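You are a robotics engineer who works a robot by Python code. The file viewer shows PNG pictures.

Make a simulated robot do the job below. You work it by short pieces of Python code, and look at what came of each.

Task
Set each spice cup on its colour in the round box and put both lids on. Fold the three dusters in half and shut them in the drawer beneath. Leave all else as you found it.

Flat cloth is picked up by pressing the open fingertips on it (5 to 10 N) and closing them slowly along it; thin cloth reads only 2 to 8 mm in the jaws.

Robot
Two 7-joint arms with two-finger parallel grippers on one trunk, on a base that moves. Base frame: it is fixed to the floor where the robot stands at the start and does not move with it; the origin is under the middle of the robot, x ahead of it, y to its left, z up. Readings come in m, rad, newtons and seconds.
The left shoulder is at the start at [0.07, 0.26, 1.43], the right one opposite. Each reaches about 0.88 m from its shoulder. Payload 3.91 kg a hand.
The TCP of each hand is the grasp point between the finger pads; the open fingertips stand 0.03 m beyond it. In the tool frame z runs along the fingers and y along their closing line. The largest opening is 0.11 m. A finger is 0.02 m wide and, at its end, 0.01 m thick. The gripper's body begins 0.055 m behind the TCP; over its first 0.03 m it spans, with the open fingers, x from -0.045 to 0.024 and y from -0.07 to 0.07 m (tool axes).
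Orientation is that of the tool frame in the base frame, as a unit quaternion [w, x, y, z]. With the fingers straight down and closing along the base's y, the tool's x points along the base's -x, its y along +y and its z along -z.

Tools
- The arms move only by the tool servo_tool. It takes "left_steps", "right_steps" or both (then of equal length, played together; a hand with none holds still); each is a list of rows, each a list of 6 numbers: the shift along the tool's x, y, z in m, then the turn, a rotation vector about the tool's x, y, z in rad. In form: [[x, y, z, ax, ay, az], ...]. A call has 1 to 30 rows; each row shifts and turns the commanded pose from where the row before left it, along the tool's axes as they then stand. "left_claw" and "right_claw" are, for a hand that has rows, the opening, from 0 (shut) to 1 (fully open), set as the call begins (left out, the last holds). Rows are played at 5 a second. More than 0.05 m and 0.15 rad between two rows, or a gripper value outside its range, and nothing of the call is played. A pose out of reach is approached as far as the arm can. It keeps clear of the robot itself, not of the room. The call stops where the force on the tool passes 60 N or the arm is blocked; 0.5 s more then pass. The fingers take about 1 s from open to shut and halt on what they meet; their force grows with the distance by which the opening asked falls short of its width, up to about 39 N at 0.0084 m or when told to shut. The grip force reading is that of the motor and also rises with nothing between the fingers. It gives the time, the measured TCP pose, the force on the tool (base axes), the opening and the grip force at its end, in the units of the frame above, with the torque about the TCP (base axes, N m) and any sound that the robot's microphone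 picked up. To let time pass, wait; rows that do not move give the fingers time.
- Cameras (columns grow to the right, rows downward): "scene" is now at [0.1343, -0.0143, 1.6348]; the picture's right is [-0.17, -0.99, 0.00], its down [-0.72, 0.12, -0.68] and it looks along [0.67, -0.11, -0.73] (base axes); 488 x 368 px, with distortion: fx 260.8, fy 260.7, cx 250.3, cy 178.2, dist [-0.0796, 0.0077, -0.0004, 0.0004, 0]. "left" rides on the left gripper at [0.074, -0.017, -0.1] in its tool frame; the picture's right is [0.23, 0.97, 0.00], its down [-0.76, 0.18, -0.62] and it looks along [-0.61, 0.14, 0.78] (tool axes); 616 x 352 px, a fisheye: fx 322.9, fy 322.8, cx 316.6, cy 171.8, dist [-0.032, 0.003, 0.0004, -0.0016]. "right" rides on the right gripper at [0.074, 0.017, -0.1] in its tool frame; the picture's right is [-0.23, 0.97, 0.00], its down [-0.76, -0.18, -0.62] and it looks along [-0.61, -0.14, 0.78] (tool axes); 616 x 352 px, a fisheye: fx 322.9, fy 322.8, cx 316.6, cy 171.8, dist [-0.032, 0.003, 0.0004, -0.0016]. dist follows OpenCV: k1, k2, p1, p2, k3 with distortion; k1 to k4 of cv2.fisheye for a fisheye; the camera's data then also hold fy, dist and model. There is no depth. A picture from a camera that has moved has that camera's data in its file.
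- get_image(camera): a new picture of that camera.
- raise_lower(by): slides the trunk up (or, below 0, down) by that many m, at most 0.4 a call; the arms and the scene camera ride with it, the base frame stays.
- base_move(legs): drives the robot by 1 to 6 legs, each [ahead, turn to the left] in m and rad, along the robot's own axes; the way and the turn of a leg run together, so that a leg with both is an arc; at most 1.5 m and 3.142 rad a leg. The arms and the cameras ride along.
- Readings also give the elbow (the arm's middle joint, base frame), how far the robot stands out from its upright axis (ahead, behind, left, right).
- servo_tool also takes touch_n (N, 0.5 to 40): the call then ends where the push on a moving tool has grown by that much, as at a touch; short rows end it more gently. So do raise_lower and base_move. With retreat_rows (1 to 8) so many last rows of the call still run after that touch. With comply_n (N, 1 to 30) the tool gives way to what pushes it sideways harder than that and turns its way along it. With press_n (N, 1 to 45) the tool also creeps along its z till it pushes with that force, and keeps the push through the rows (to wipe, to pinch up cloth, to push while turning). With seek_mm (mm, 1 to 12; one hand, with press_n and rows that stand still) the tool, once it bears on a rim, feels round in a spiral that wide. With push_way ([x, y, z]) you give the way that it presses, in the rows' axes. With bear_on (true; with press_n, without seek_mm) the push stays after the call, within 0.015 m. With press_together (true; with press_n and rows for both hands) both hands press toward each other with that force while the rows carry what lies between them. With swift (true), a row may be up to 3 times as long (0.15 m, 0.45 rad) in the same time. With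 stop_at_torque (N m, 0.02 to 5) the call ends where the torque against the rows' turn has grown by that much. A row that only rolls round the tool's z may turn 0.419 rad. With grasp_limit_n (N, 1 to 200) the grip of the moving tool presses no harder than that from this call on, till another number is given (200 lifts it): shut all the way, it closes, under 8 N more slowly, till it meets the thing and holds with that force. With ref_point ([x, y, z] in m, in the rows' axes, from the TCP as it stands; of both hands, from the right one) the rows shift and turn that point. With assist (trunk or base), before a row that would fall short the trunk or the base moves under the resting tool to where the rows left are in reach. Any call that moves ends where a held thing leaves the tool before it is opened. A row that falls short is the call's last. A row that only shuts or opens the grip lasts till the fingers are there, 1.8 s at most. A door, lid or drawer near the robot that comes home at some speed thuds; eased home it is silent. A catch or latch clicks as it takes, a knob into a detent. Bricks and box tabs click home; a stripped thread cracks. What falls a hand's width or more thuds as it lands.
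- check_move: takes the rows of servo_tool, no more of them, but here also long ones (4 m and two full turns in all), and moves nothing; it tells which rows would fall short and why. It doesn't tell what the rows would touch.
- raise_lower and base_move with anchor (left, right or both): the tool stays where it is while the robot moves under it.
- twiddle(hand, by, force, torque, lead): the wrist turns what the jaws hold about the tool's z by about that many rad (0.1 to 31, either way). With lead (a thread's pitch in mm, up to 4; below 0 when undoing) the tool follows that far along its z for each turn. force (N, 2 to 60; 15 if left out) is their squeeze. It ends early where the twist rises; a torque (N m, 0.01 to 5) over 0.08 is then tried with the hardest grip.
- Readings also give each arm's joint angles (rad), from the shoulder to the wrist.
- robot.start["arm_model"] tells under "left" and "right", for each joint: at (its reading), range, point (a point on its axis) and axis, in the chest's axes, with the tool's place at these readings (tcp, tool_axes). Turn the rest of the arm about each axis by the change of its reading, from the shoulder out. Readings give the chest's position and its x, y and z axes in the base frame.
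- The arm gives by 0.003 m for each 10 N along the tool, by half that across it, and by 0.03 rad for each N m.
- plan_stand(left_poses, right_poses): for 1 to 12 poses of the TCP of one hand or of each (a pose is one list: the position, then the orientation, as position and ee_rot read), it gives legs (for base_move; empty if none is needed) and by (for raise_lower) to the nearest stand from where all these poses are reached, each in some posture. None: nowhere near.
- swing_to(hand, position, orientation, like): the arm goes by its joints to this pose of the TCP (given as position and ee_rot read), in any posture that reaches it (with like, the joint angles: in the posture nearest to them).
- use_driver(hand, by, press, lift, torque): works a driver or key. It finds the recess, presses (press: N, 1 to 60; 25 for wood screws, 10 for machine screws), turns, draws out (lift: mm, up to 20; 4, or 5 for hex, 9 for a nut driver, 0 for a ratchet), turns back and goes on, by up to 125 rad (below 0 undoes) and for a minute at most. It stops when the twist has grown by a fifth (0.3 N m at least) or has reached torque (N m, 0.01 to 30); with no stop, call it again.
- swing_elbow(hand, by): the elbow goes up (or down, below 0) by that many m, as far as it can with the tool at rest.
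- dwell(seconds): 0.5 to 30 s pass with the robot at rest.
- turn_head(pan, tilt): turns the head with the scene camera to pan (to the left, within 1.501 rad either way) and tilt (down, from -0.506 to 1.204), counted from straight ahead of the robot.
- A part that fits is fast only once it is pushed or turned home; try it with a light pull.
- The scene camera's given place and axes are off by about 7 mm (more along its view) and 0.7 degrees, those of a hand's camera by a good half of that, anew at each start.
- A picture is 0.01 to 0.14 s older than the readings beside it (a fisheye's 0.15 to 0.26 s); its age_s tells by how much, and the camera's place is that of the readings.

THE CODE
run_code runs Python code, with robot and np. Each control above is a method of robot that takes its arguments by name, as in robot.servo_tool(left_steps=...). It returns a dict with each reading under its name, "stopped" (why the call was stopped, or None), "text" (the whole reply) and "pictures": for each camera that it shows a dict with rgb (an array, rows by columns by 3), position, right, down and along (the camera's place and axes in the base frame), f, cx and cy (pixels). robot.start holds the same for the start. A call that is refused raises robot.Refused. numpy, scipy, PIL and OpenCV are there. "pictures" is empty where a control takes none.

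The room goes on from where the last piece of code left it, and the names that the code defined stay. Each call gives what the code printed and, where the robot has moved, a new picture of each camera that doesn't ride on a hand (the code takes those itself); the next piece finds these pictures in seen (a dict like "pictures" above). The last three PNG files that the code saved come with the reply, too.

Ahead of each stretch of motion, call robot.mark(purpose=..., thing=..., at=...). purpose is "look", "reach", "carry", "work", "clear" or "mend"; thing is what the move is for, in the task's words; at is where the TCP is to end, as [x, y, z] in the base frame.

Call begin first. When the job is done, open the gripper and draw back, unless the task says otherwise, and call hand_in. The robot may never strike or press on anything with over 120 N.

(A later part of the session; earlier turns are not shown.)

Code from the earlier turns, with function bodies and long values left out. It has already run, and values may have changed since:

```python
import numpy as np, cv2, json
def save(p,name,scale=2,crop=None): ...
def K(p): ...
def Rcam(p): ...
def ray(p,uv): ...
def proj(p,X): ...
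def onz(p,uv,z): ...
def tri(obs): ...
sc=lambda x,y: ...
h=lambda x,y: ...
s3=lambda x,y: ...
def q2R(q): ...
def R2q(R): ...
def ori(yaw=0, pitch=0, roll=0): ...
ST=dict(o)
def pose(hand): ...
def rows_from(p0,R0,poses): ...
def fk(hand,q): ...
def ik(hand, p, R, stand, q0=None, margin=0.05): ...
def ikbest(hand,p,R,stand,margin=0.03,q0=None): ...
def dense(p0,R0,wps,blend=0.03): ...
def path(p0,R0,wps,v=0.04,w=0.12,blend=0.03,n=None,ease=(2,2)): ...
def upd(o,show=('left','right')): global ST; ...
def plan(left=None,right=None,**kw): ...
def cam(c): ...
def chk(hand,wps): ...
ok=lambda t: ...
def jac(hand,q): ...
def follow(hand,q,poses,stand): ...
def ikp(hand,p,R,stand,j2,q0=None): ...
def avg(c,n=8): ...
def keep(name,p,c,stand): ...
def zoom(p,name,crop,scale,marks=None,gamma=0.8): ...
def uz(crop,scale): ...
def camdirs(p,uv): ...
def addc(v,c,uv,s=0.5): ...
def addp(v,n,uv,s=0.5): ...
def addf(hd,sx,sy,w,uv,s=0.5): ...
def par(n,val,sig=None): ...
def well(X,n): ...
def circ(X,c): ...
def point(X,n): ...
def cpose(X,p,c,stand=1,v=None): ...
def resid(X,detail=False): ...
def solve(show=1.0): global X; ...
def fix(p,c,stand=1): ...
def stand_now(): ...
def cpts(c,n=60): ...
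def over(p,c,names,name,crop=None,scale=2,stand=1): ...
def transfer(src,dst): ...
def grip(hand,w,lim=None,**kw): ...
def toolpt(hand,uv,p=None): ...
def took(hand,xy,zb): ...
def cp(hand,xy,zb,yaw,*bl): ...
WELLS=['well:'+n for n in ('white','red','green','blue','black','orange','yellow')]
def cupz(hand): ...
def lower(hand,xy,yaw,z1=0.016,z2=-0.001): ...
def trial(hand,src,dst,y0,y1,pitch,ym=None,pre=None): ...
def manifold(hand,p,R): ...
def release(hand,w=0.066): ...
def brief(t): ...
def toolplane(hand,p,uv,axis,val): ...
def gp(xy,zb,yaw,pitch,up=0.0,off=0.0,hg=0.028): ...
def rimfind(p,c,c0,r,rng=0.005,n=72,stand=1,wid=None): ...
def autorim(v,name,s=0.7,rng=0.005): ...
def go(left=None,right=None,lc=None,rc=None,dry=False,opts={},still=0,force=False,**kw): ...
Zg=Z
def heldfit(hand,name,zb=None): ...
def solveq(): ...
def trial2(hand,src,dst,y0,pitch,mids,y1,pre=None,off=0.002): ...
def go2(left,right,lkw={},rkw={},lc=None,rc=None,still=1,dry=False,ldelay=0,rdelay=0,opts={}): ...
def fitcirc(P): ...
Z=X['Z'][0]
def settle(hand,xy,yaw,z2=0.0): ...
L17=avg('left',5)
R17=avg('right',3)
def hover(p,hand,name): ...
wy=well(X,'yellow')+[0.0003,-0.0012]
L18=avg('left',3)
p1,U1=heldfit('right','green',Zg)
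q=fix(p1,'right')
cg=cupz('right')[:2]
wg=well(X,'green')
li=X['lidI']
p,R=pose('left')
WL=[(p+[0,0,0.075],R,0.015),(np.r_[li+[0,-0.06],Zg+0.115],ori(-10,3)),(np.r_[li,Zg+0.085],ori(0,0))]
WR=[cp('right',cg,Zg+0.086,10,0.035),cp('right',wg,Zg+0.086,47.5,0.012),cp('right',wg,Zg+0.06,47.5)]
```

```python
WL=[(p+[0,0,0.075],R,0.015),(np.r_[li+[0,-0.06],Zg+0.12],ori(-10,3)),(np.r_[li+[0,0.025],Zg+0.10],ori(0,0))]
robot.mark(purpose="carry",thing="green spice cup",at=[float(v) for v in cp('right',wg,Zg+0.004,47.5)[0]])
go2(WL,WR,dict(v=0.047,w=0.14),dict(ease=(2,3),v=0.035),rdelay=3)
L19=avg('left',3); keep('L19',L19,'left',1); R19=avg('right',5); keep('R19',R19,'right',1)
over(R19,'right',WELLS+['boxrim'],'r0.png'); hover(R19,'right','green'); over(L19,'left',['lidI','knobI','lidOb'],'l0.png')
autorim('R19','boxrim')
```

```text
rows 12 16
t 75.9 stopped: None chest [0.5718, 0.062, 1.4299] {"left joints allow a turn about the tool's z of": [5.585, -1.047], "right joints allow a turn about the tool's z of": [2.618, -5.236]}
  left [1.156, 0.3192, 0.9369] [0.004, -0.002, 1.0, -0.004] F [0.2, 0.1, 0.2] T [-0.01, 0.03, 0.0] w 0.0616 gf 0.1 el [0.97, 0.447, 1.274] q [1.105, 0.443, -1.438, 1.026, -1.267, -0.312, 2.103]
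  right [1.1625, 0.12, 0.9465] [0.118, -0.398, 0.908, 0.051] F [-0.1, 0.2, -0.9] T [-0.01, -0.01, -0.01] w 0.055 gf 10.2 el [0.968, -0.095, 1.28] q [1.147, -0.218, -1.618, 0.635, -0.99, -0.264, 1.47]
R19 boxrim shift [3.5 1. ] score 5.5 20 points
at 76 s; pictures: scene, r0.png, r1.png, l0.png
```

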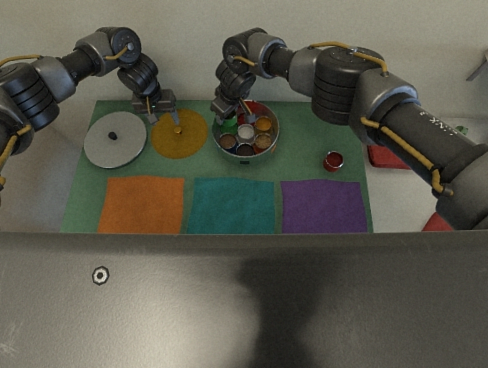

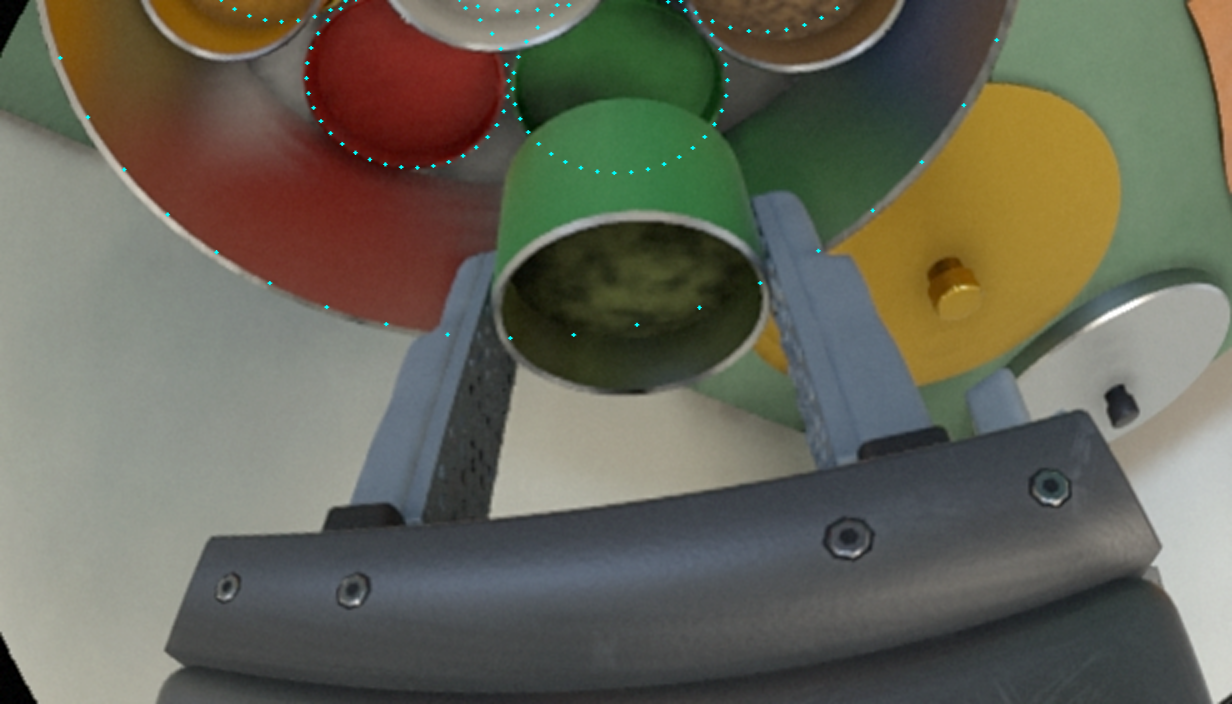

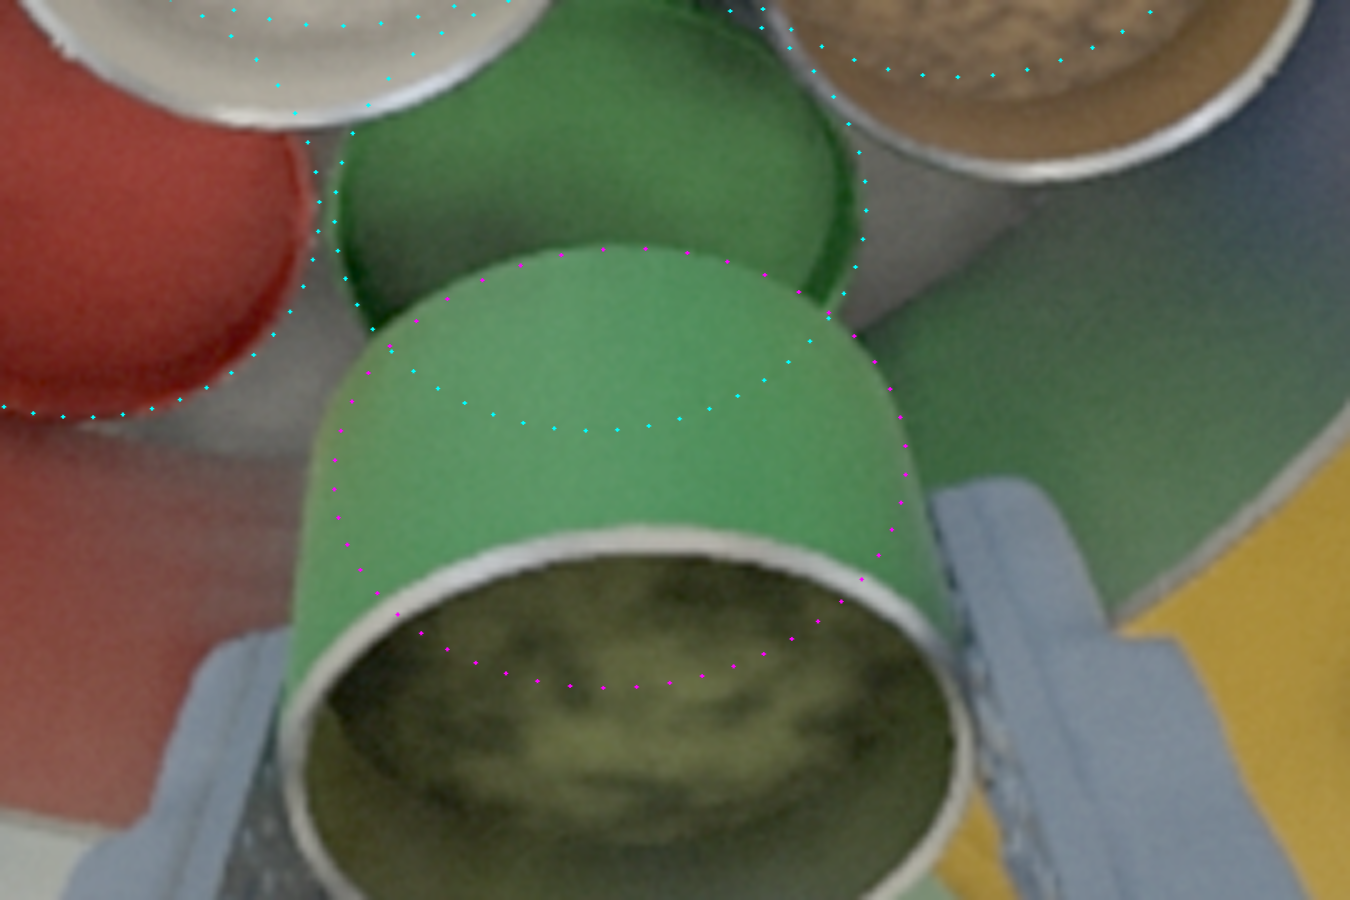

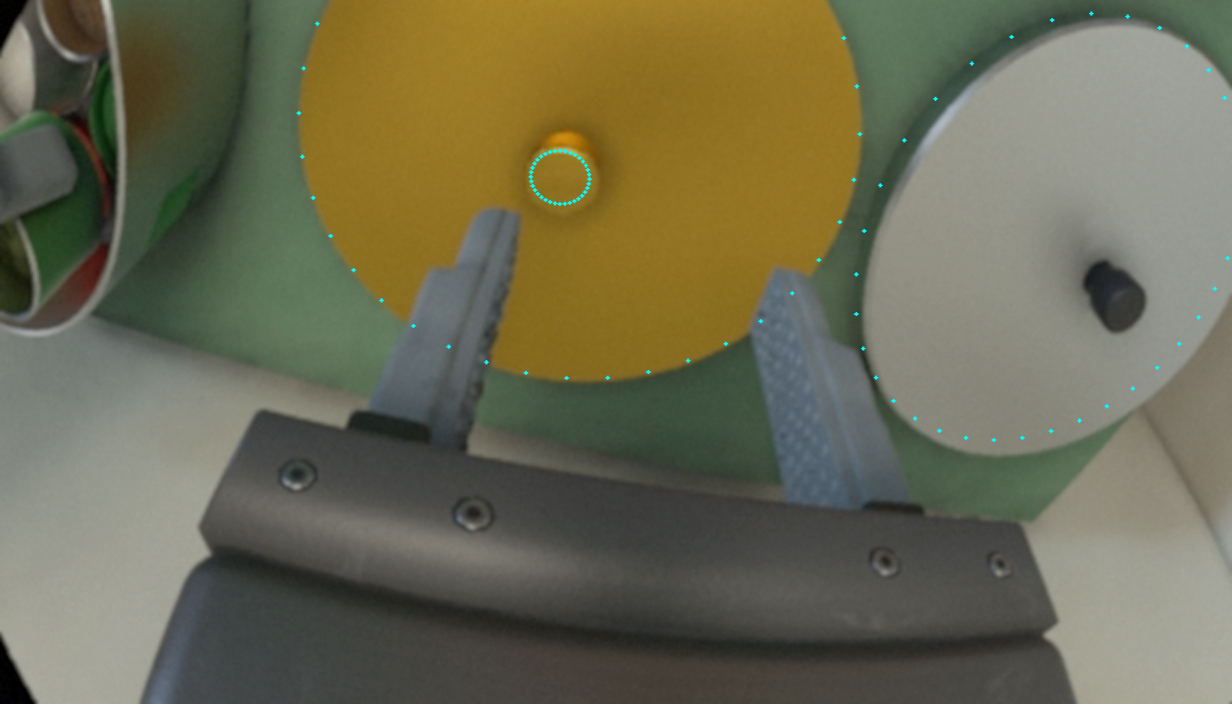

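```python
d=np.array([np.cos(np.radians(47.5)),np.sin(np.radians(47.5))])
wg=well(X,'green')+0.0021*d
print(ik('right',*cp('right',wg,Zg+0.003,47.5),stand_now(),ST['right_joint angles'],0.01))
go(right=[cp('right',wg,Zg+0.016,47.5)],v=0.022,ease=(2,2))
settle('right',wg,47.5)
R20=avg('right',3); zoom(R20,'r0.png',(60,0,560,260),2.8,None,0.6)
```

```text
(array([ 0.9629, -0.35  , -0.9962,  0.1758, -0.7204, -0.5734,  0.6642]), np.float64(7.149158086979059e-06), np.float64(0.00013426167951536135), array([ 0.9332, -0.0525,  1.246 ]))
t 77.2 stopped: None chest [0.5717, 0.0625, 1.4299] {"right joints allow a turn about the tool's z of": [0.0, -5.061]}
  right [1.1629, 0.1219, 0.9022] [0.121, -0.402, 0.906, 0.051] F [-0.2, 0.1, -0.7] T [-0.01, -0.02, -0.02] w 0.055 gf 10.6 el [0.937, -0.041, 1.262] q [1.068, -0.372, -1.696, 0.244, -0.871, -0.106, 1.285]
t 79.9 stopped: stopped in row 6 (right hand): the force on the tool changed by as much as was asked; the commanded pose now lies on the row's line, as far along as the tool got chest [0.5721, 0.062, 1.4295] {"right joints allow a turn about the tool's z of": [0.349, -5.061], 'stopped in row 6 (right hand)': "the force on the tool changed by as much as was asked; the commanded pose now lies on the row's line, as far along as the tool got"}
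  right [1.1642, 0.1213, 0.8895] [0.119, -0.397, 0.908, 0.055] F [-0.1, 0.4, -0.7] T [-0.02, -0.01, -0.01] w 0.055 gf 10.9 el [0.945, -0.046, 1.273] q [1.171, -0.391, -2.519, 0.48, -0.552, 0.328, 2.051]
cup bottom [0.0006 0.0003] above table 0.0037
at 80 s; pictures: scene, r0.png
```

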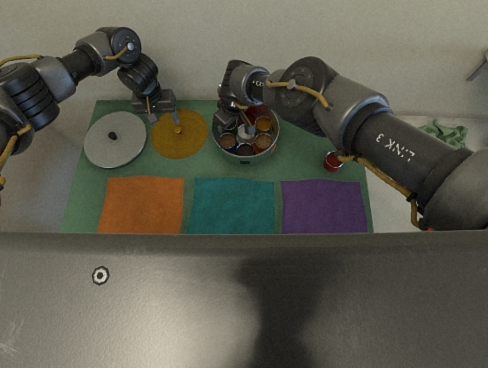

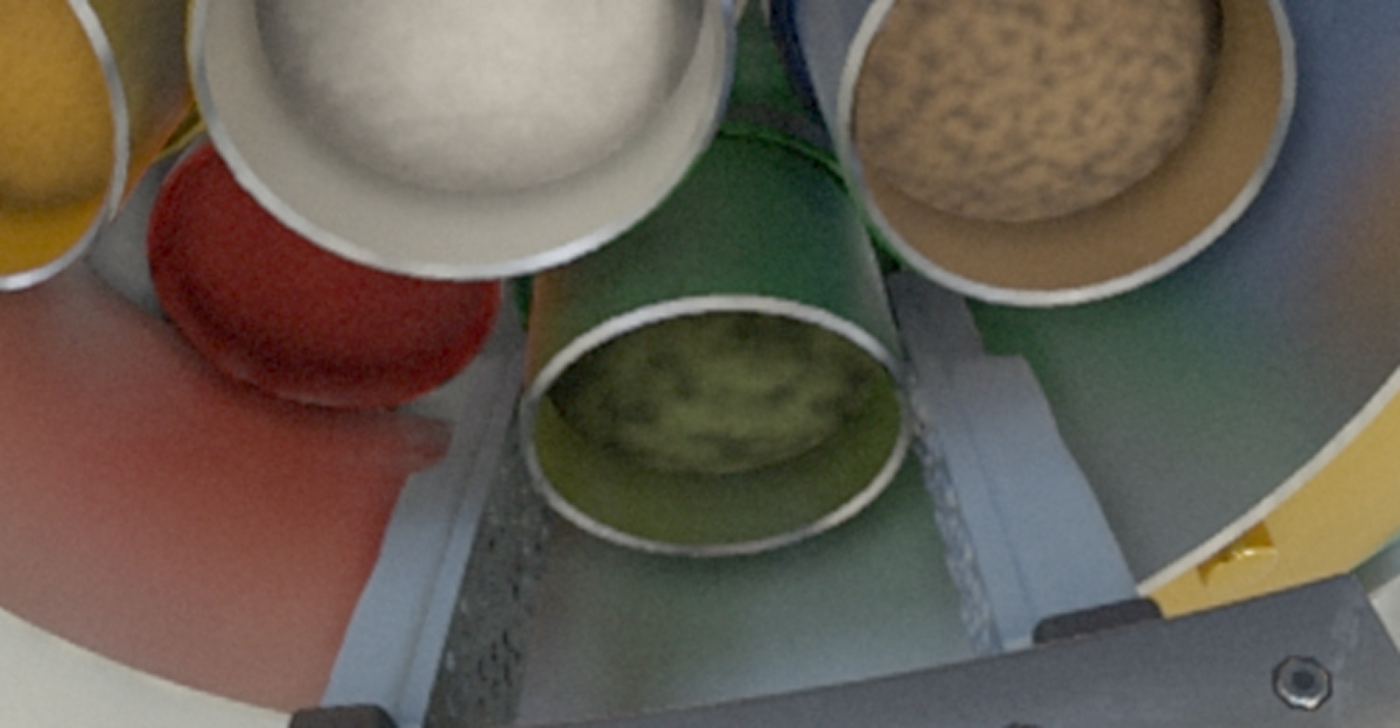

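```python
robot.mark(purpose="clear",thing="green spice cup",at=[1.16,0.12,0.97])
grip('right',0.062)
p,R=pose('right'); upR=[(p+[0,0,0.075],R)]
cr=X['cup_red']; wr=well(X,'red')
for pi in (11,14):
    print(pi,trial2('right',cr,wr,0,pi,[(0.5,0,0)],-2.5,upR,off=0.0065), ik('right',*gp(wr+[0.001,0],Zg,-2.5,pi,0.003,0.0065),stand_now(),[1.1,-0.2,-1.6,0.6,-1,-0.3,2.2],0.01))
WR=[(p+[0,0,0.078],R,0.015),gp([1.06,-0.13],Zg,10,14,0.08,0),gp(cr,Zg,0,13,0.04,0.0068)]
go(right=WR,v=0.047,w=0.14,dry=True)
```

```text
t 80.5 stopped: None chest [0.5718, 0.062, 1.4295] {"right joints allow a turn about the tool's z of": [0.349, -5.061]}
  right [1.1643, 0.1216, 0.8903] [0.119, -0.397, 0.908, 0.055] F [-0.3, -0.2, -0.3] T [0.03, -0.04, -0.01] w 0.062 gf 0.1 el [0.946, -0.046, 1.274] q [1.173, -0.391, -2.517, 0.48, -0.553, 0.33, 2.051]
    {'right_mean force': [-0.18, 0.1, -0.47]}
11 28-30 the arm would meet the 0.009 (array([ 0.9206, -0.3433, -0.6005,  0.1809, -0.2858, -0.9408,  0.9155]), np.float64(1.42837404341963e-05), np.float64(0.00022502758655794386), array([ 0.9333, -0.0628,  1.2379]))
14 29-30 the arm would meet the 0.009 (array([ 0.9567, -0.323 , -0.8887,  0.1756, -0.5319, -0.8008,  1.2946]), np.float64(7.024697251482321e-06), np.float64(0.00012176119745196029), array([ 0.9371, -0.0639,  1.2433]))
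12 rows; every row is in reach
at 81 s; pictures: scene
```

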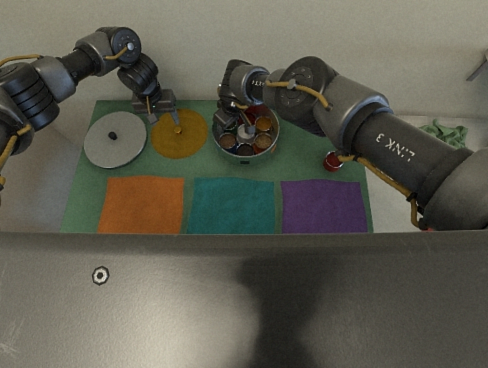

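```python
u=uz((0,0),2)
addc('L19','lidI',u((298,110),(322,10),(320,220),(380,300),(530,376),(600,383),(700,361),(835,240),(862,130),(835,15)),.7)
addp('L19','knobI',h(563,180),.8); addp('L19','knobO',h(1122,306),.8); addp('L19','T_BL',h(1035,521),.8)
addc('L19','lidOb',u((1100,16),(1040,27),(970,68),(915,128)),.8)
addc('L19','lidOt',u((863,310),(885,395),(940,443),(1000,456),(1080,438),(1200,340),(1180,35),(1220,70)),.8)
par('v_L19',np.zeros(6),[0.001]*3+[0.002]*3)
addp('R19','knobI',h(958,303),.8); addc('R19','lidI',u((1000,84),(1080,112),(1121,190),(1085,290),(1000,358),(930,383)),.8)
Zs=X['Z'].copy(); solveq(); print({k:X[k] for k in ('lidI','lidIR','knobIH','lidO','lidOR','lidOH','knobOH','v_L19','cup_red','boxR','boxH')})
li=X['lidI']-X['v_L19'][:2]; cr=X['cup_red']
WR=[(p+[0,0,0.082],R,0.015),gp(cr,Zg,0,12,0.085,0.0068)]
WL=[(np.r_[li,Zg+0.10],ori(0,0))]
robot.mark(purpose="reach",thing="red spice cup",at=[float(v) for v in gp(cr,Zg,0,12,0,0.0068)[0]])
go2(WL,WR,dict(v=0.02),dict(v=0.047,w=0.14),still=0,ldelay=7,lc=0.05)
upd(robot.raise_lower(by=-0.05))
R21=avg('right',3); keep('R21',R21,'right',1); L21=avg('left',3); keep('L21',L21,'left',1)
over(R21,'right',['rim:red','bot:red'],'r0.png'); over(L21,'left',['lidI','knobI','lidOb'],'l0.png'); autorim('R21','rim:red')
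```

```text
Z [0.8398] box [1.1291 0.0666] A [-0.0438] D [0.0662] mL [-0.0009 -0.0054 -0.0072  0.0027 -0.0054 -0.0052] mR [ 0.0009 -0.0036  0.0042  0.0021 -0.0029 -0.0001]
{'lidI': array([1.1575, 0.2932]), 'lidIR': array([0.0983]), 'knobIH': array([0.0202]), 'lidO': array([1.1396, 0.5096]), 'lidOR': array([0.1086]), 'lidOH': array([0.0107]), 'knobOH': array([0.0332]), 'v_L19': array([-0.0003, -0.0009, -0.0007,  0.0013,  0.0003, -0.0007]), 'cup_red': array([ 1.0274, -0.2056]), 'boxR': array([0.1025]), 'boxH': array([0.0694])}
rows 10 12
t 83.4 stopped: None chest [0.5717, 0.0616, 1.4289] {"left joints allow a turn about the tool's z of": [5.76, -1.047], "right joints allow a turn about the tool's z of": [0.349, -5.76]}
  left [1.1575, 0.2939, 0.9384] [-0.002, -0.001, 1.0, -0.001] F [0.3, 0.0, 0.4] T [-0.01, 0.05, 0.0] w 0.0494 gf 0.0 el [0.977, 0.426, 1.273] q [1.114, 0.384, -1.438, 0.993, -1.293, -0.321, 2.133]
  right [1.03, -0.2066, 0.9708] [0.106, -0.001, 0.994, 0.0] F [-0.4, 0.2, 0.0] T [-0.03, -0.05, -0.01] w 0.062 gf 0.0 el [0.94, -0.412, 1.35] q [1.365, 0.642, -2.04, 1.888, -0.951, -0.531, 2.702]
t 84.7 stopped: None chest [0.5713, 0.0618, 1.3792] {}
  left [1.1574, 0.294, 0.8891] [-0.001, -0.001, 1.0, -0.001] F [0.1, 0.0, 0.3] T [0.0, 0.01, 0.0] w 0.0494 gf 0.1 el [0.977, 0.426, 1.223] q [1.115, 0.384, -1.442, 0.993, -1.292, -0.319, 2.133]
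  right [1.0293, -0.2065, 0.9216] [0.107, -0.001, 0.994, -0.001] F [0.0, -0.2, -0.4] T [0.02, -0.01, -0.01] w 0.062 gf 0.1 el [0.941, -0.411, 1.301] q [1.37, 0.639, -2.049, 1.89, -0.946, -0.529, 2.705]
R21 rim:red shift [-0.5  0.5] score 21.7 34 points
at 85 s; pictures: scene, r0.png, l0.png
```

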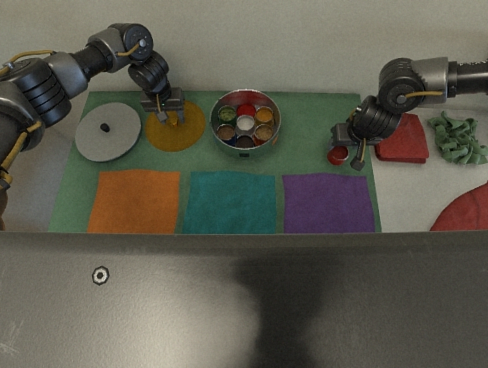

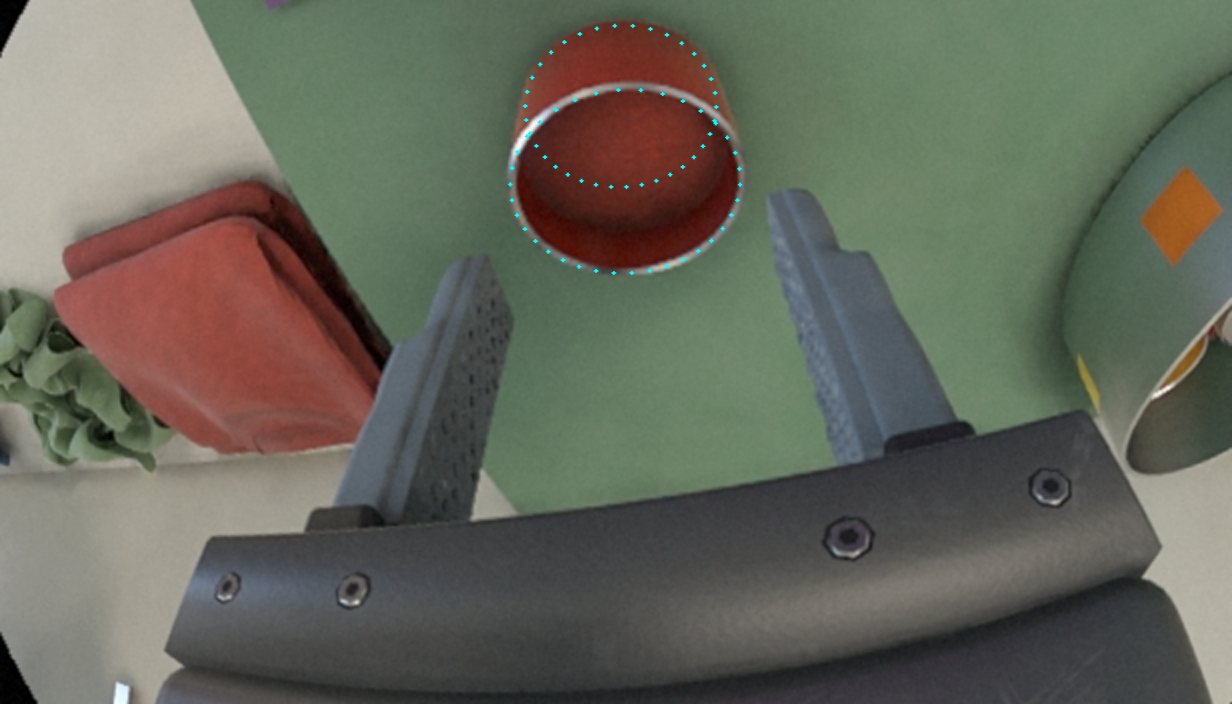

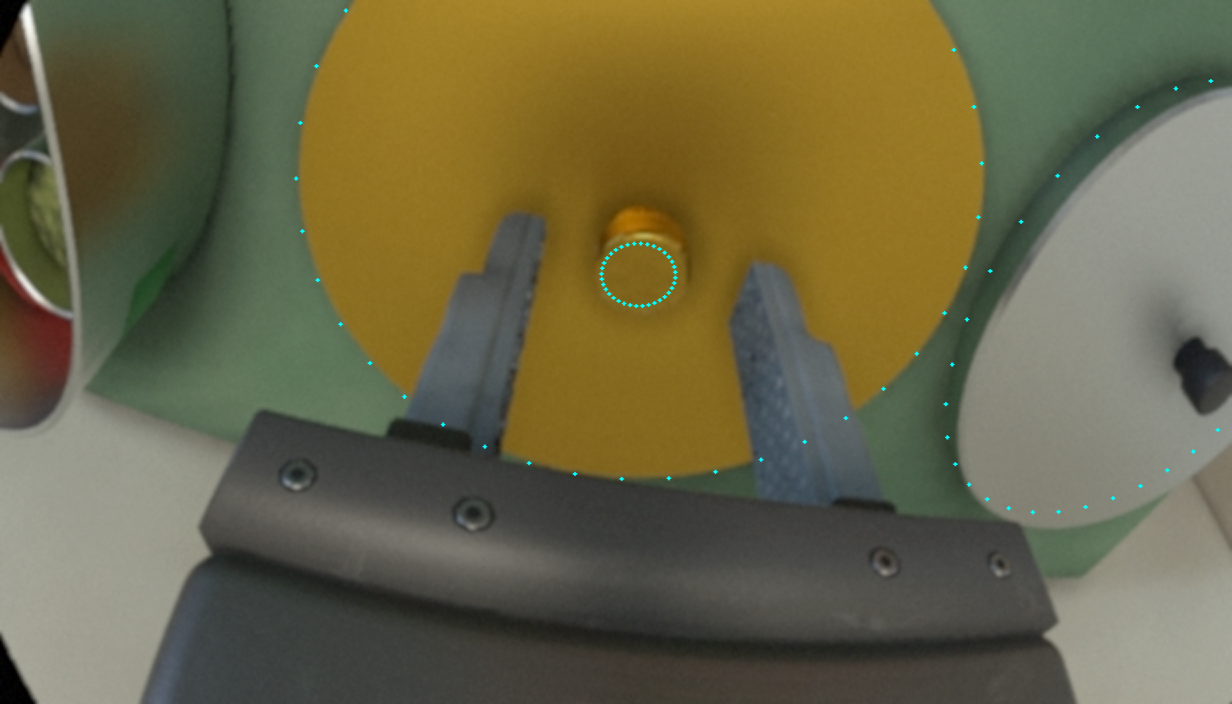

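```python
Z=X['Z'][0]; cr=X['cup_red']+[-0.0005,0.0005]; li=X['lidI']+[0,0.001]
go(right=[gp(cr,Zg,0,12,0,0.0065)],left=[(np.r_[li,Z+0.0365],ori(0,0))],rc=0.072,lc=0.04,v=0.018,ease=(2,2))
upd(robot.servo_tool(right_steps=[[0]*6],right_claw=0,grasp_limit_n=12))
p1,U1=heldfit('right','red',Zg)
q=fix(p1,'right'); zoom(p1,'r0.png',(220,10,420,210),5,[(U1,(255,0,255)),(proj(q,cpts((cupz('right'),0.0277),48)),(0,255,255))])
cr=cupz('right')[:2]; wr=well(X,'red')+[0.001,0]
WR=[cp('right',cr,Zg+0.086,0,0.04),cp('right',wr,Zg+0.086,-2.5,0.012),cp('right',wr,Zg+0.06,-2.5)]
print(robot.check_move(right_steps=rows_from(*pose('right'),path(*pose('right'),WR+[cp('right',wr,Z,-2.5)],n=30)))['text'])
```

```text
t 85.9 stopped: None chest [0.5719, 0.0617, 1.3792] {"left joints allow a turn about the tool's z of": [5.76, -1.047], "right joints allow a turn about the tool's z of": [0.524, -5.76]}
  left [1.1574, 0.2939, 0.8752] [0.003, 0.001, 1.0, -0.001] F [0.4, -0.3, 0.6] T [0.04, 0.05, 0.01] w 0.0404 gf 0.0 el [0.975, 0.422, 1.216] q [1.096, 0.375, -1.45, 0.965, -1.253, -0.323, 2.103]
  right [1.0299, -0.205, 0.8854] [0.102, -0.001, 0.995, -0.001] F [-0.4, 0.0, -0.1] T [-0.01, -0.05, -0.01] w 0.072 gf 0.1 el [0.939, -0.403, 1.276] q [1.29, 0.616, -2.051, 1.794, -0.876, -0.538, 2.625]
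t 87.5 stopped: None chest [0.5719, 0.0617, 1.3792] {"right joints allow a turn about the tool's z of": [0.524, -5.76]}
  left [1.1576, 0.2941, 0.876] [0.003, 0.0, 1.0, -0.001] F [0.6, -0.4, 0.7] T [0.05, 0.07, 0.0] w 0.0404 gf 0.0 el [0.975, 0.4231, 1.217] q [1.096, 0.377, -1.449, 0.969, -1.255, -0.323, 2.105]
    {'left_mean force': [0.35, -0.05, 0.71]}
  right [1.0297, -0.2052, 0.8856] [0.101, -0.002, 0.995, -0.001] F [-0.3, -0.2, -0.4] T [0.02, -0.05, -0.01] w 0.0552 gf 10.5 el [0.938, -0.404, 1.276] q [1.29, 0.618, -2.049, 1.794, -0.876, -0.538, 2.623]
    {'right_mean force': [-0.37, 0.03, -0.18]}
red rim at [ 1.0284 -0.2061  0.8764] model [ 1.0274 -0.2056] score 10.0
held [0.0107 0.0001 0.0457] 0.21641459795668538 side shift -0.0009
every row is in reach
at 88 s; pictures: scene, r0.png
```

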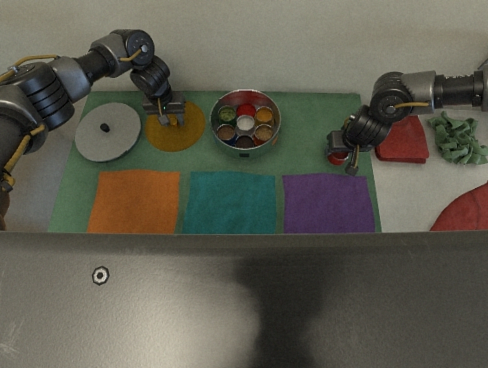

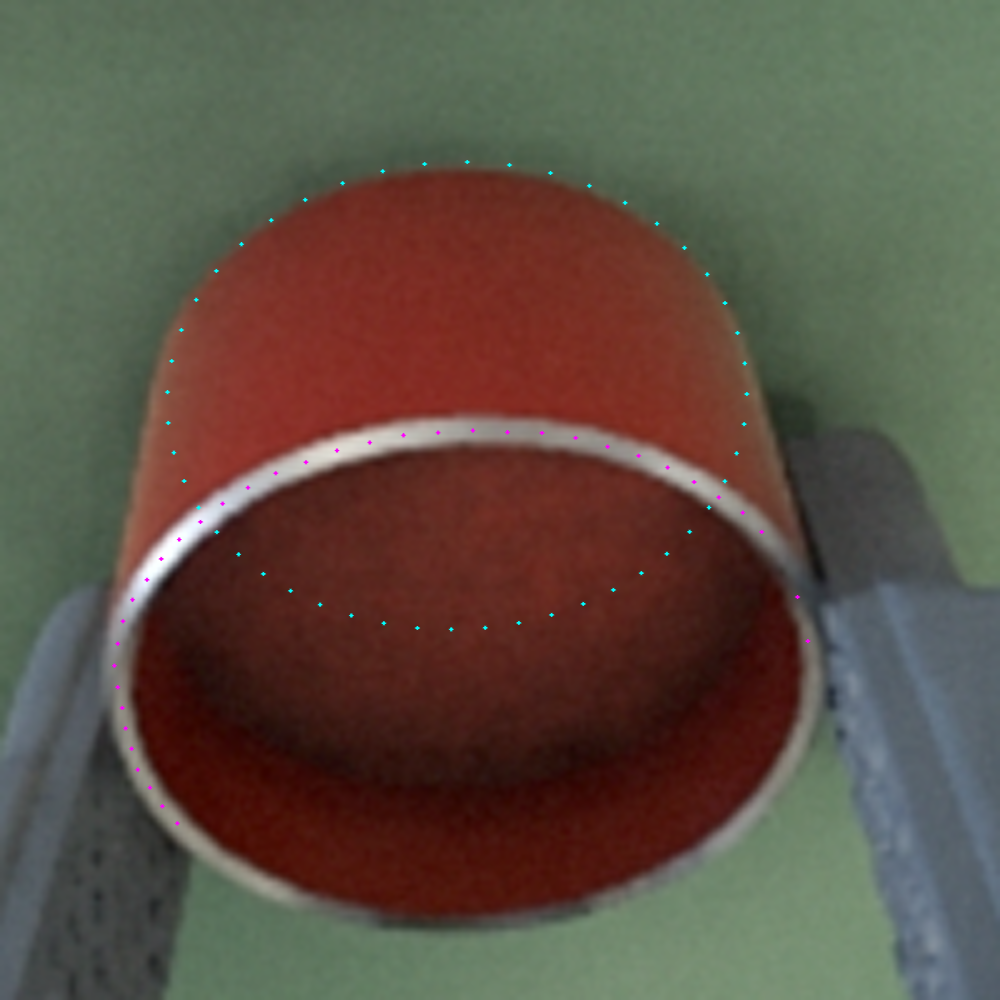

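```python
robot.mark(purpose="carry",thing="red spice cup",at=[float(v) for v in cp('right',wr,Zg+0.004,-2.5)[0]])
go(right=WR,ease=(2,3),v=0.035,still=1)
R22=avg('right',5); keep('R22',R22,'right',1)
over(R22,'right',WELLS+['boxrim'],'r0.png'); hover(R22,'right','red'); autorim('R22','boxrim')
for n in ('green','yellow','white'):
    U,c1,s_=rimfind(R22,'right',np.r_[well(X,n),Z+0.0035+X['cupH'][0]],X['cupR'][0],0.005); print(n,c1[:2]-well(X,n),s_,len(U))
print(cupz('right')[:2]-well(X,'red'))
```

```text
t 91.2 stopped: None chest [0.5718, 0.0618, 1.3799] {"right joints allow a turn about the tool's z of": [2.269, -5.934]}
  right [1.1982, 0.0633, 0.9469] [0.105, 0.022, 0.994, -0.003] F [0.4, 0.4, -0.9] T [-0.06, 0.04, -0.02] w 0.0552 gf 11.3 el [0.987, -0.0891, 1.289] q [1.349, -0.244, -1.948, 0.665, -1.086, -0.065, 2.564]
R22 boxrim shift [1. 0.] score 7.1 24 points
green [0.001  0.0005] 8.972183859744304 26
yellow [-0.0015 -0.    ] 13.208704694387938 46
white [-0.0005 -0.003 ] 0.34276027763146977 1
[ 0.0021 -0.0004]
at 91 s; pictures: scene, r0.png, r1.png
```

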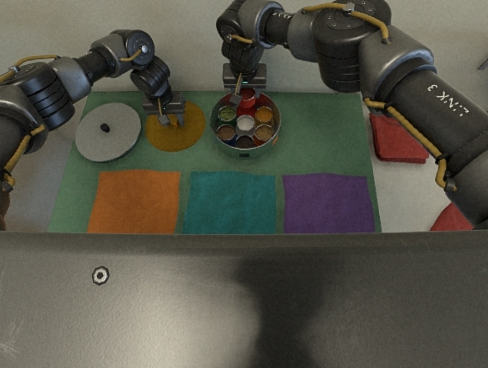

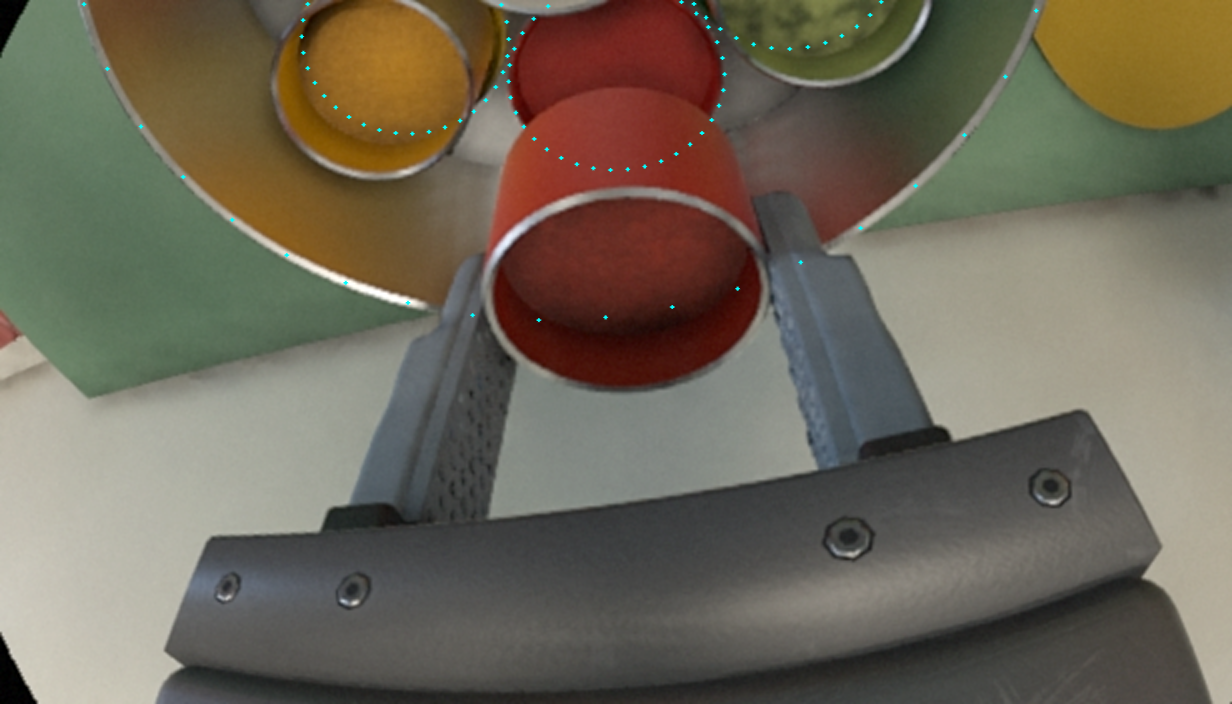

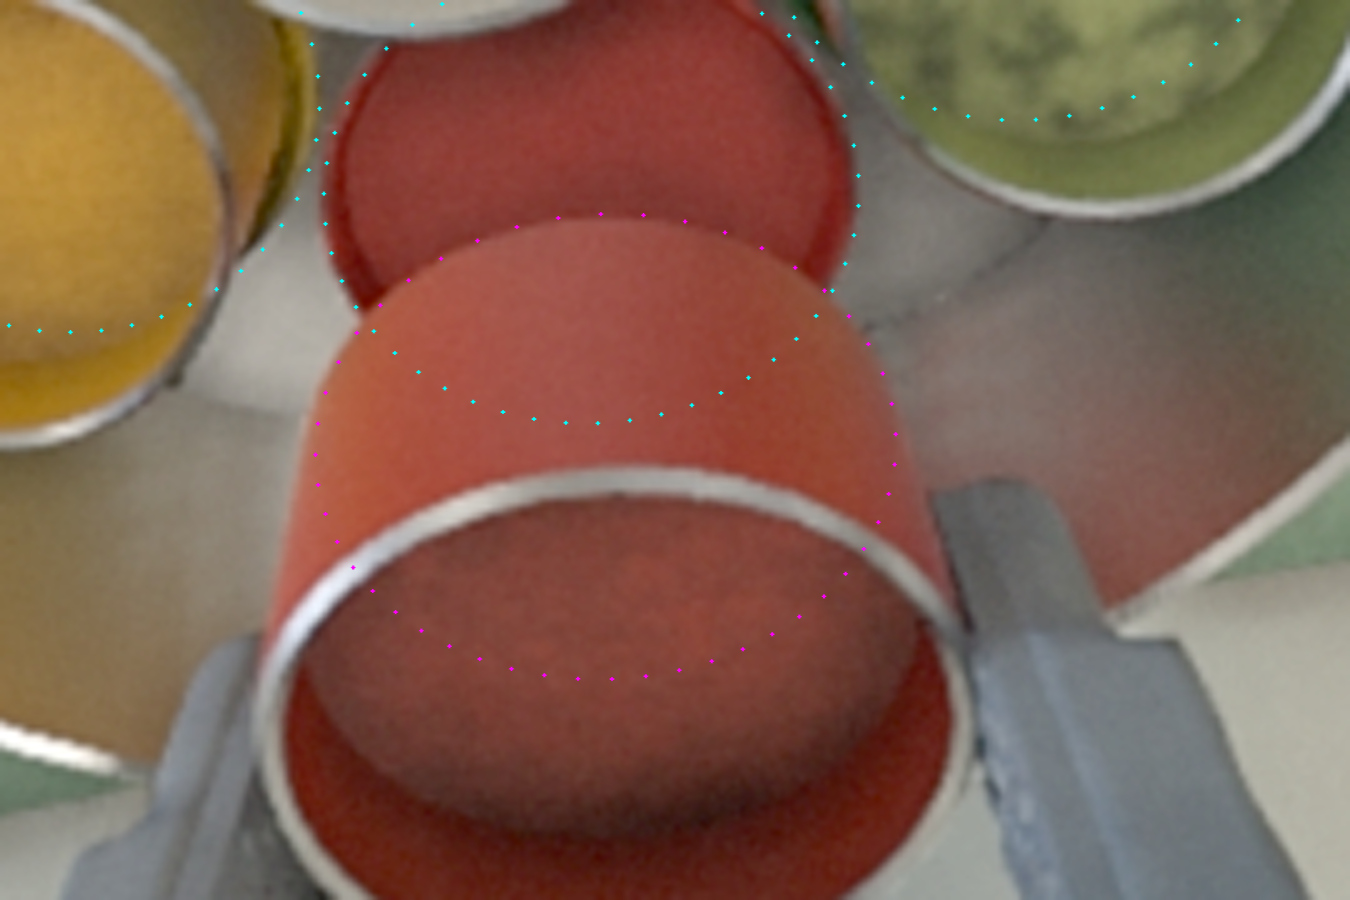

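```python
wr=well(X,'red')+[0.0008,-0.0002]
go(right=[cp('right',wr,Zg+0.026,-2.5)],v=0.018,ease=(1,2))
settle('right',wr,-2.5)
R23=avg('right',3); zoom(R23,'r0.png',(60,0,560,260),2.8,None,0.6)
```

```text
t 92.4 stopped: None chest [0.5719, 0.062, 1.3799] {"right joints allow a turn about the tool's z of": [2.269, -5.934]}
  right [1.1976, 0.0631, 0.9123] [0.1, 0.022, 0.995, -0.003] F [-0.1, -0.2, -0.5] T [0.02, -0.01, 0.0] w 0.0552 gf 10.8 el [0.97, -0.064, 1.262] q [1.265, -0.314, -2.007, 0.464, -1.031, 0.0, 2.475]
t 94.9 stopped: stopped in row 10 (right hand): the force on the tool changed by as much as was asked; the commanded pose now lies on the row's line, as far along as the tool got chest [0.5716, 0.0619, 1.3792] {"right joints allow a turn about the tool's z of": [0.524, -5.934], 'stopped in row 10 (right hand)': "the force on the tool changed by as much as was asked; the commanded pose now lies on the row's line, as far along as the tool got"}
  right [1.197, 0.0636, 0.8889] [0.1, 0.022, 0.995, -0.003] F [-0.3, 0.2, 0.4] T [-0.02, -0.02, -0.01] w 0.0552 gf 10.5 el [0.95, -0.039, 1.242] q [1.213, -0.398, -2.258, 0.311, -0.937, 0.211, 2.552]
cup bottom [-0.0004  0.0001] above table 0.0033
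at 95 s; pictures: scene, r0.png
```

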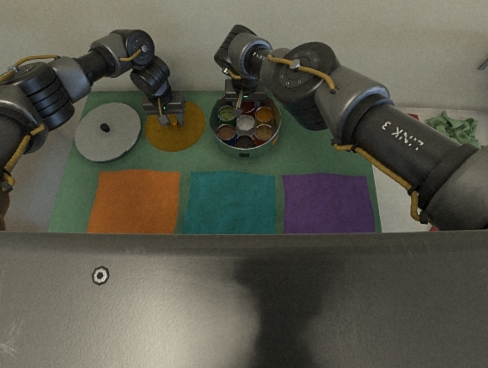

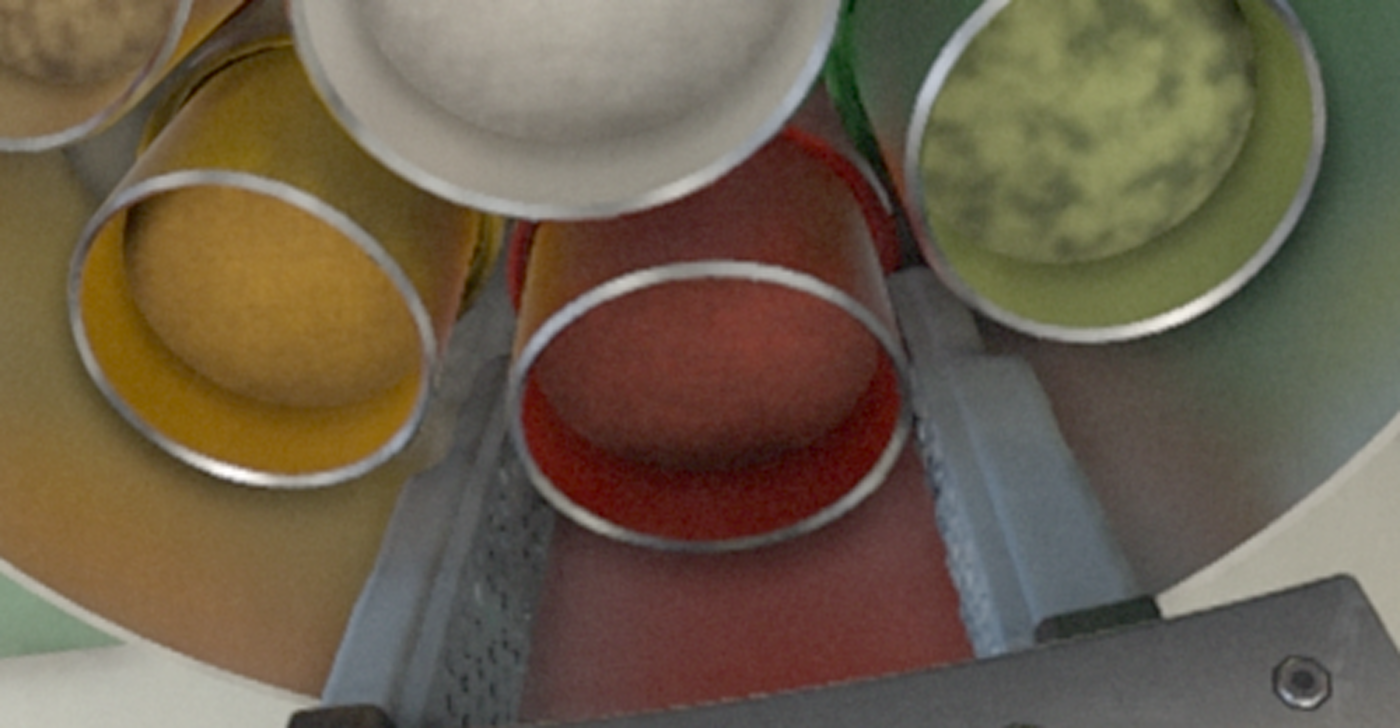

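```python
robot.mark(purpose="clear",thing="red spice cup",at=[1.197,0.064,0.97])
grip('right',0.061)
p,R=pose('right')
WR=[(p+[-0.003,0,0.078],R,0.015),([1.08,-0.12,0.98],ori(0,15)),([0.98,-0.20,0.96],ori(0,20))]
go(right=WR,v=0.047)
S24=avg('scene',4); zoom(S24,'s0.png',(195,80,305,175),10,None,0.7)
robot.mark(purpose="reach",thing="inner lid",at=[float(v) for v in pose('left')[0]])
upd(robot.servo_tool(left_steps=[[0]*6],left_claw=0,grasp_limit_n=25),['left'])
L24=avg('left',3); over(L24,'left',['lidI','knobI'],'l0.png')
```

```text
t 95.5 stopped: None chest [0.5719, 0.062, 1.3792] {"right joints allow a turn about the tool's z of": [0.524, -5.934]}
  right [1.1973, 0.0638, 0.8886] [0.1, 0.022, 0.995, -0.003] F [0.0, 0.0, -0.2] T [0.0, -0.01, 0.0] w 0.0612 gf 0.1 el [0.95, -0.039, 1.241] q [1.211, -0.398, -2.26, 0.309, -0.935, 0.211, 2.552]
    {'right_mean force': [-0.44, -0.1, 0.28]}
t 98.2 stopped: None chest [0.5716, 0.0616, 1.3788] {"right joints allow a turn about the tool's z of": [0.0, -5.934]}
  right [0.9791, -0.2005, 0.9604] [0.175, 0.0, 0.985, 0.002] F [0.0, 0.2, 0.0] T [-0.03, 0.0, -0.02] w 0.0612 gf 0.1 el [0.915, -0.435, 1.273] q [1.243, 0.723, -1.833, 2.201, -1.237, -0.824, 2.948]
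t 99.5 stopped: None chest [0.5716, 0.0618, 1.3788] {"left joints allow a turn about the tool's z of": [5.76, -1.047]}
  left [1.1571, 0.2939, 0.8757] [0.003, 0.0, 1.0, -0.001] F [-0.5, 0.3, 1.2] T [-0.01, 0.02, 0.02] w 0.0226 gf 23.1 el [0.975, 0.423, 1.216] q [1.096, 0.377, -1.449, 0.969, -1.257, -0.325, 2.107]
    {'left_mean force': [0.09, 0.31, 0.66]}
at 100 s; pictures: scene, s0.png, l0.png
```

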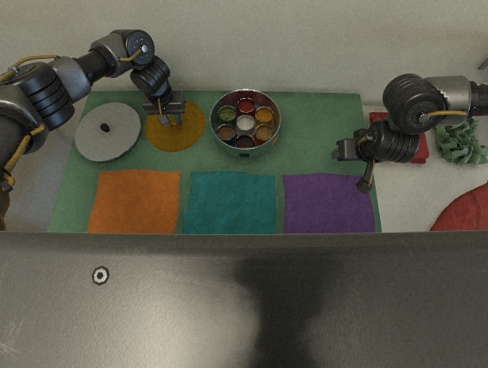

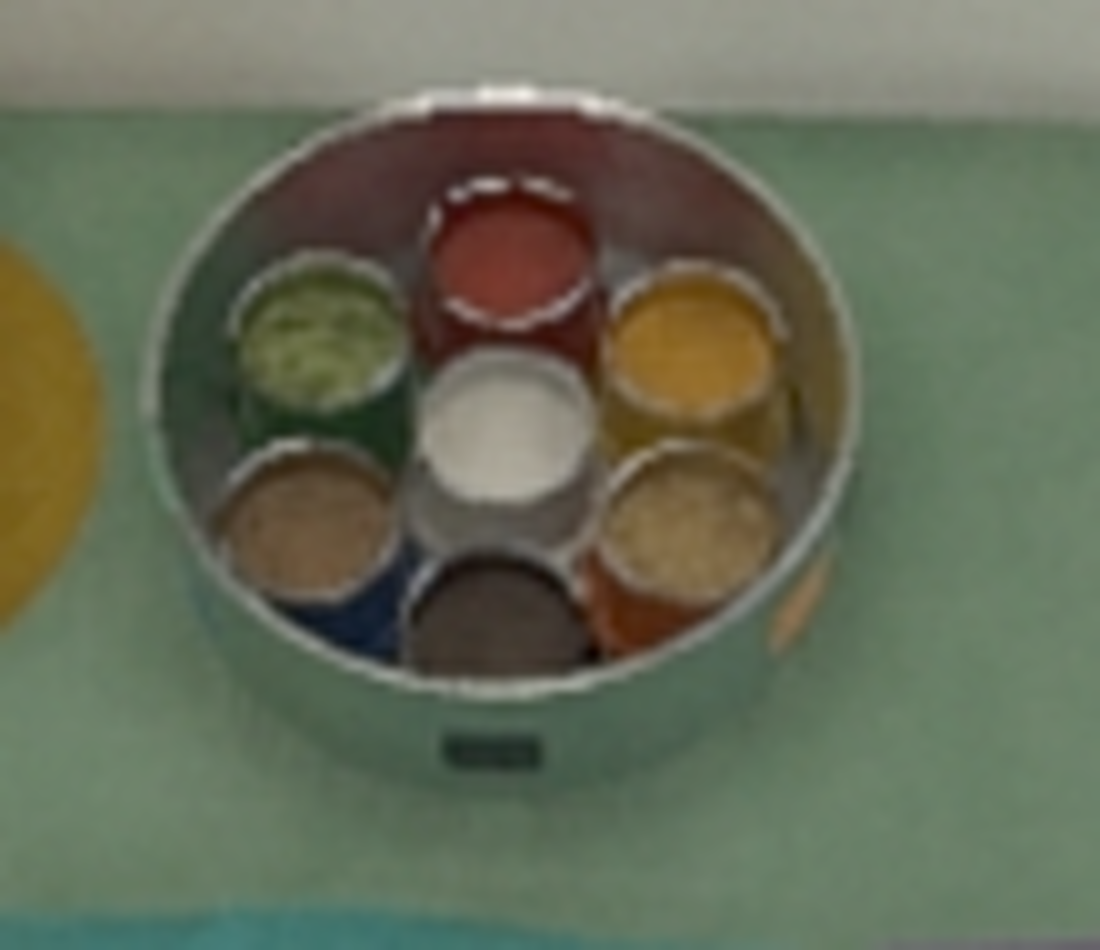

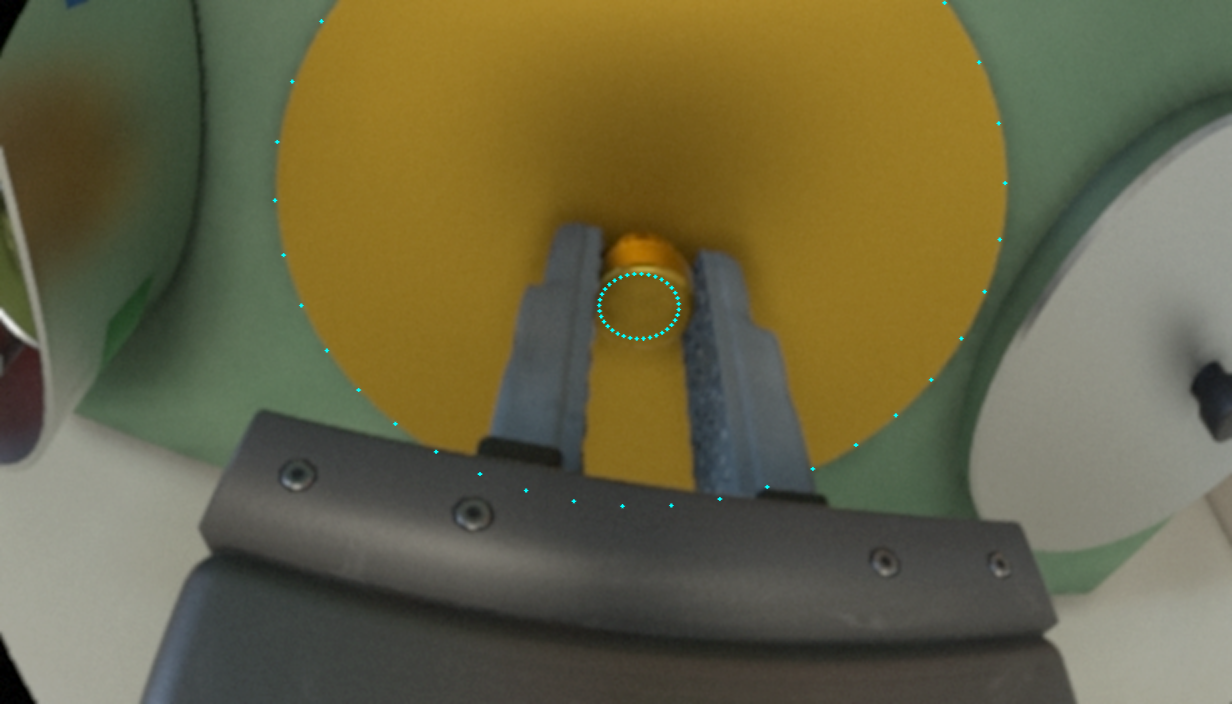

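```python
Zg=Z
took('left',X['lidI']+[-0.0003,0.0005],Z)
li=cupz('left')[:2]; B=X['box']+[0.0005,0]
WL=[cp('left',li,Z+0.092,0,0.015),cp('left',B,Z+0.092,-10,0.01),cp('left',B,Z+0.08,-10)]
print(robot.check_move(left_steps=rows_from(*pose('left'),path(*pose('left'),WL+[cp('left',B,Z+0.04,-10)],n=25)))['text'])
robot.mark(purpose="carry",thing="inner lid",at=[float(v) for v in cp('left',B,Z+0.041,-10)[0]])
go(left=WL,v=0.035,ease=(2,3),still=1)
L25=avg('left',4); R25=avg('right',4); S25=avg('scene',4)
c=cupz('left'); lid=(c+[0,0,0.002],X['lidIR'][0])
over(L25,'left',['boxrim',lid],'l0.png'); over(R25,'right',['boxrim',lid],'r0.png',(400,0,616,260),4); over(S25,'scene',['boxrim',lid],'s0.png',(195,70,305,175),9)
```

```text
held [0.0001 0.0001 0.0359] -0.0003437719269072659 side shift -0.0002
every row is in reach
t 102.4 stopped: None chest [0.572, 0.0622, 1.3785] {"left joints allow a turn about the tool's z of": [5.934, -0.524]}
  left [1.1299, 0.0674, 0.9554] [0.002, 0.087, 0.996, -0.003] F [0.3, -0.2, -0.5] T [0.03, 0.04, 0.0] w 0.0226 gf 22.5 el [1.011, 0.26, 1.286] q [1.337, -0.054, -1.749, 1.007, -1.3, -0.112, 2.487]
at 102 s; pictures: scene, l0.png, r0.png, s0.png
```

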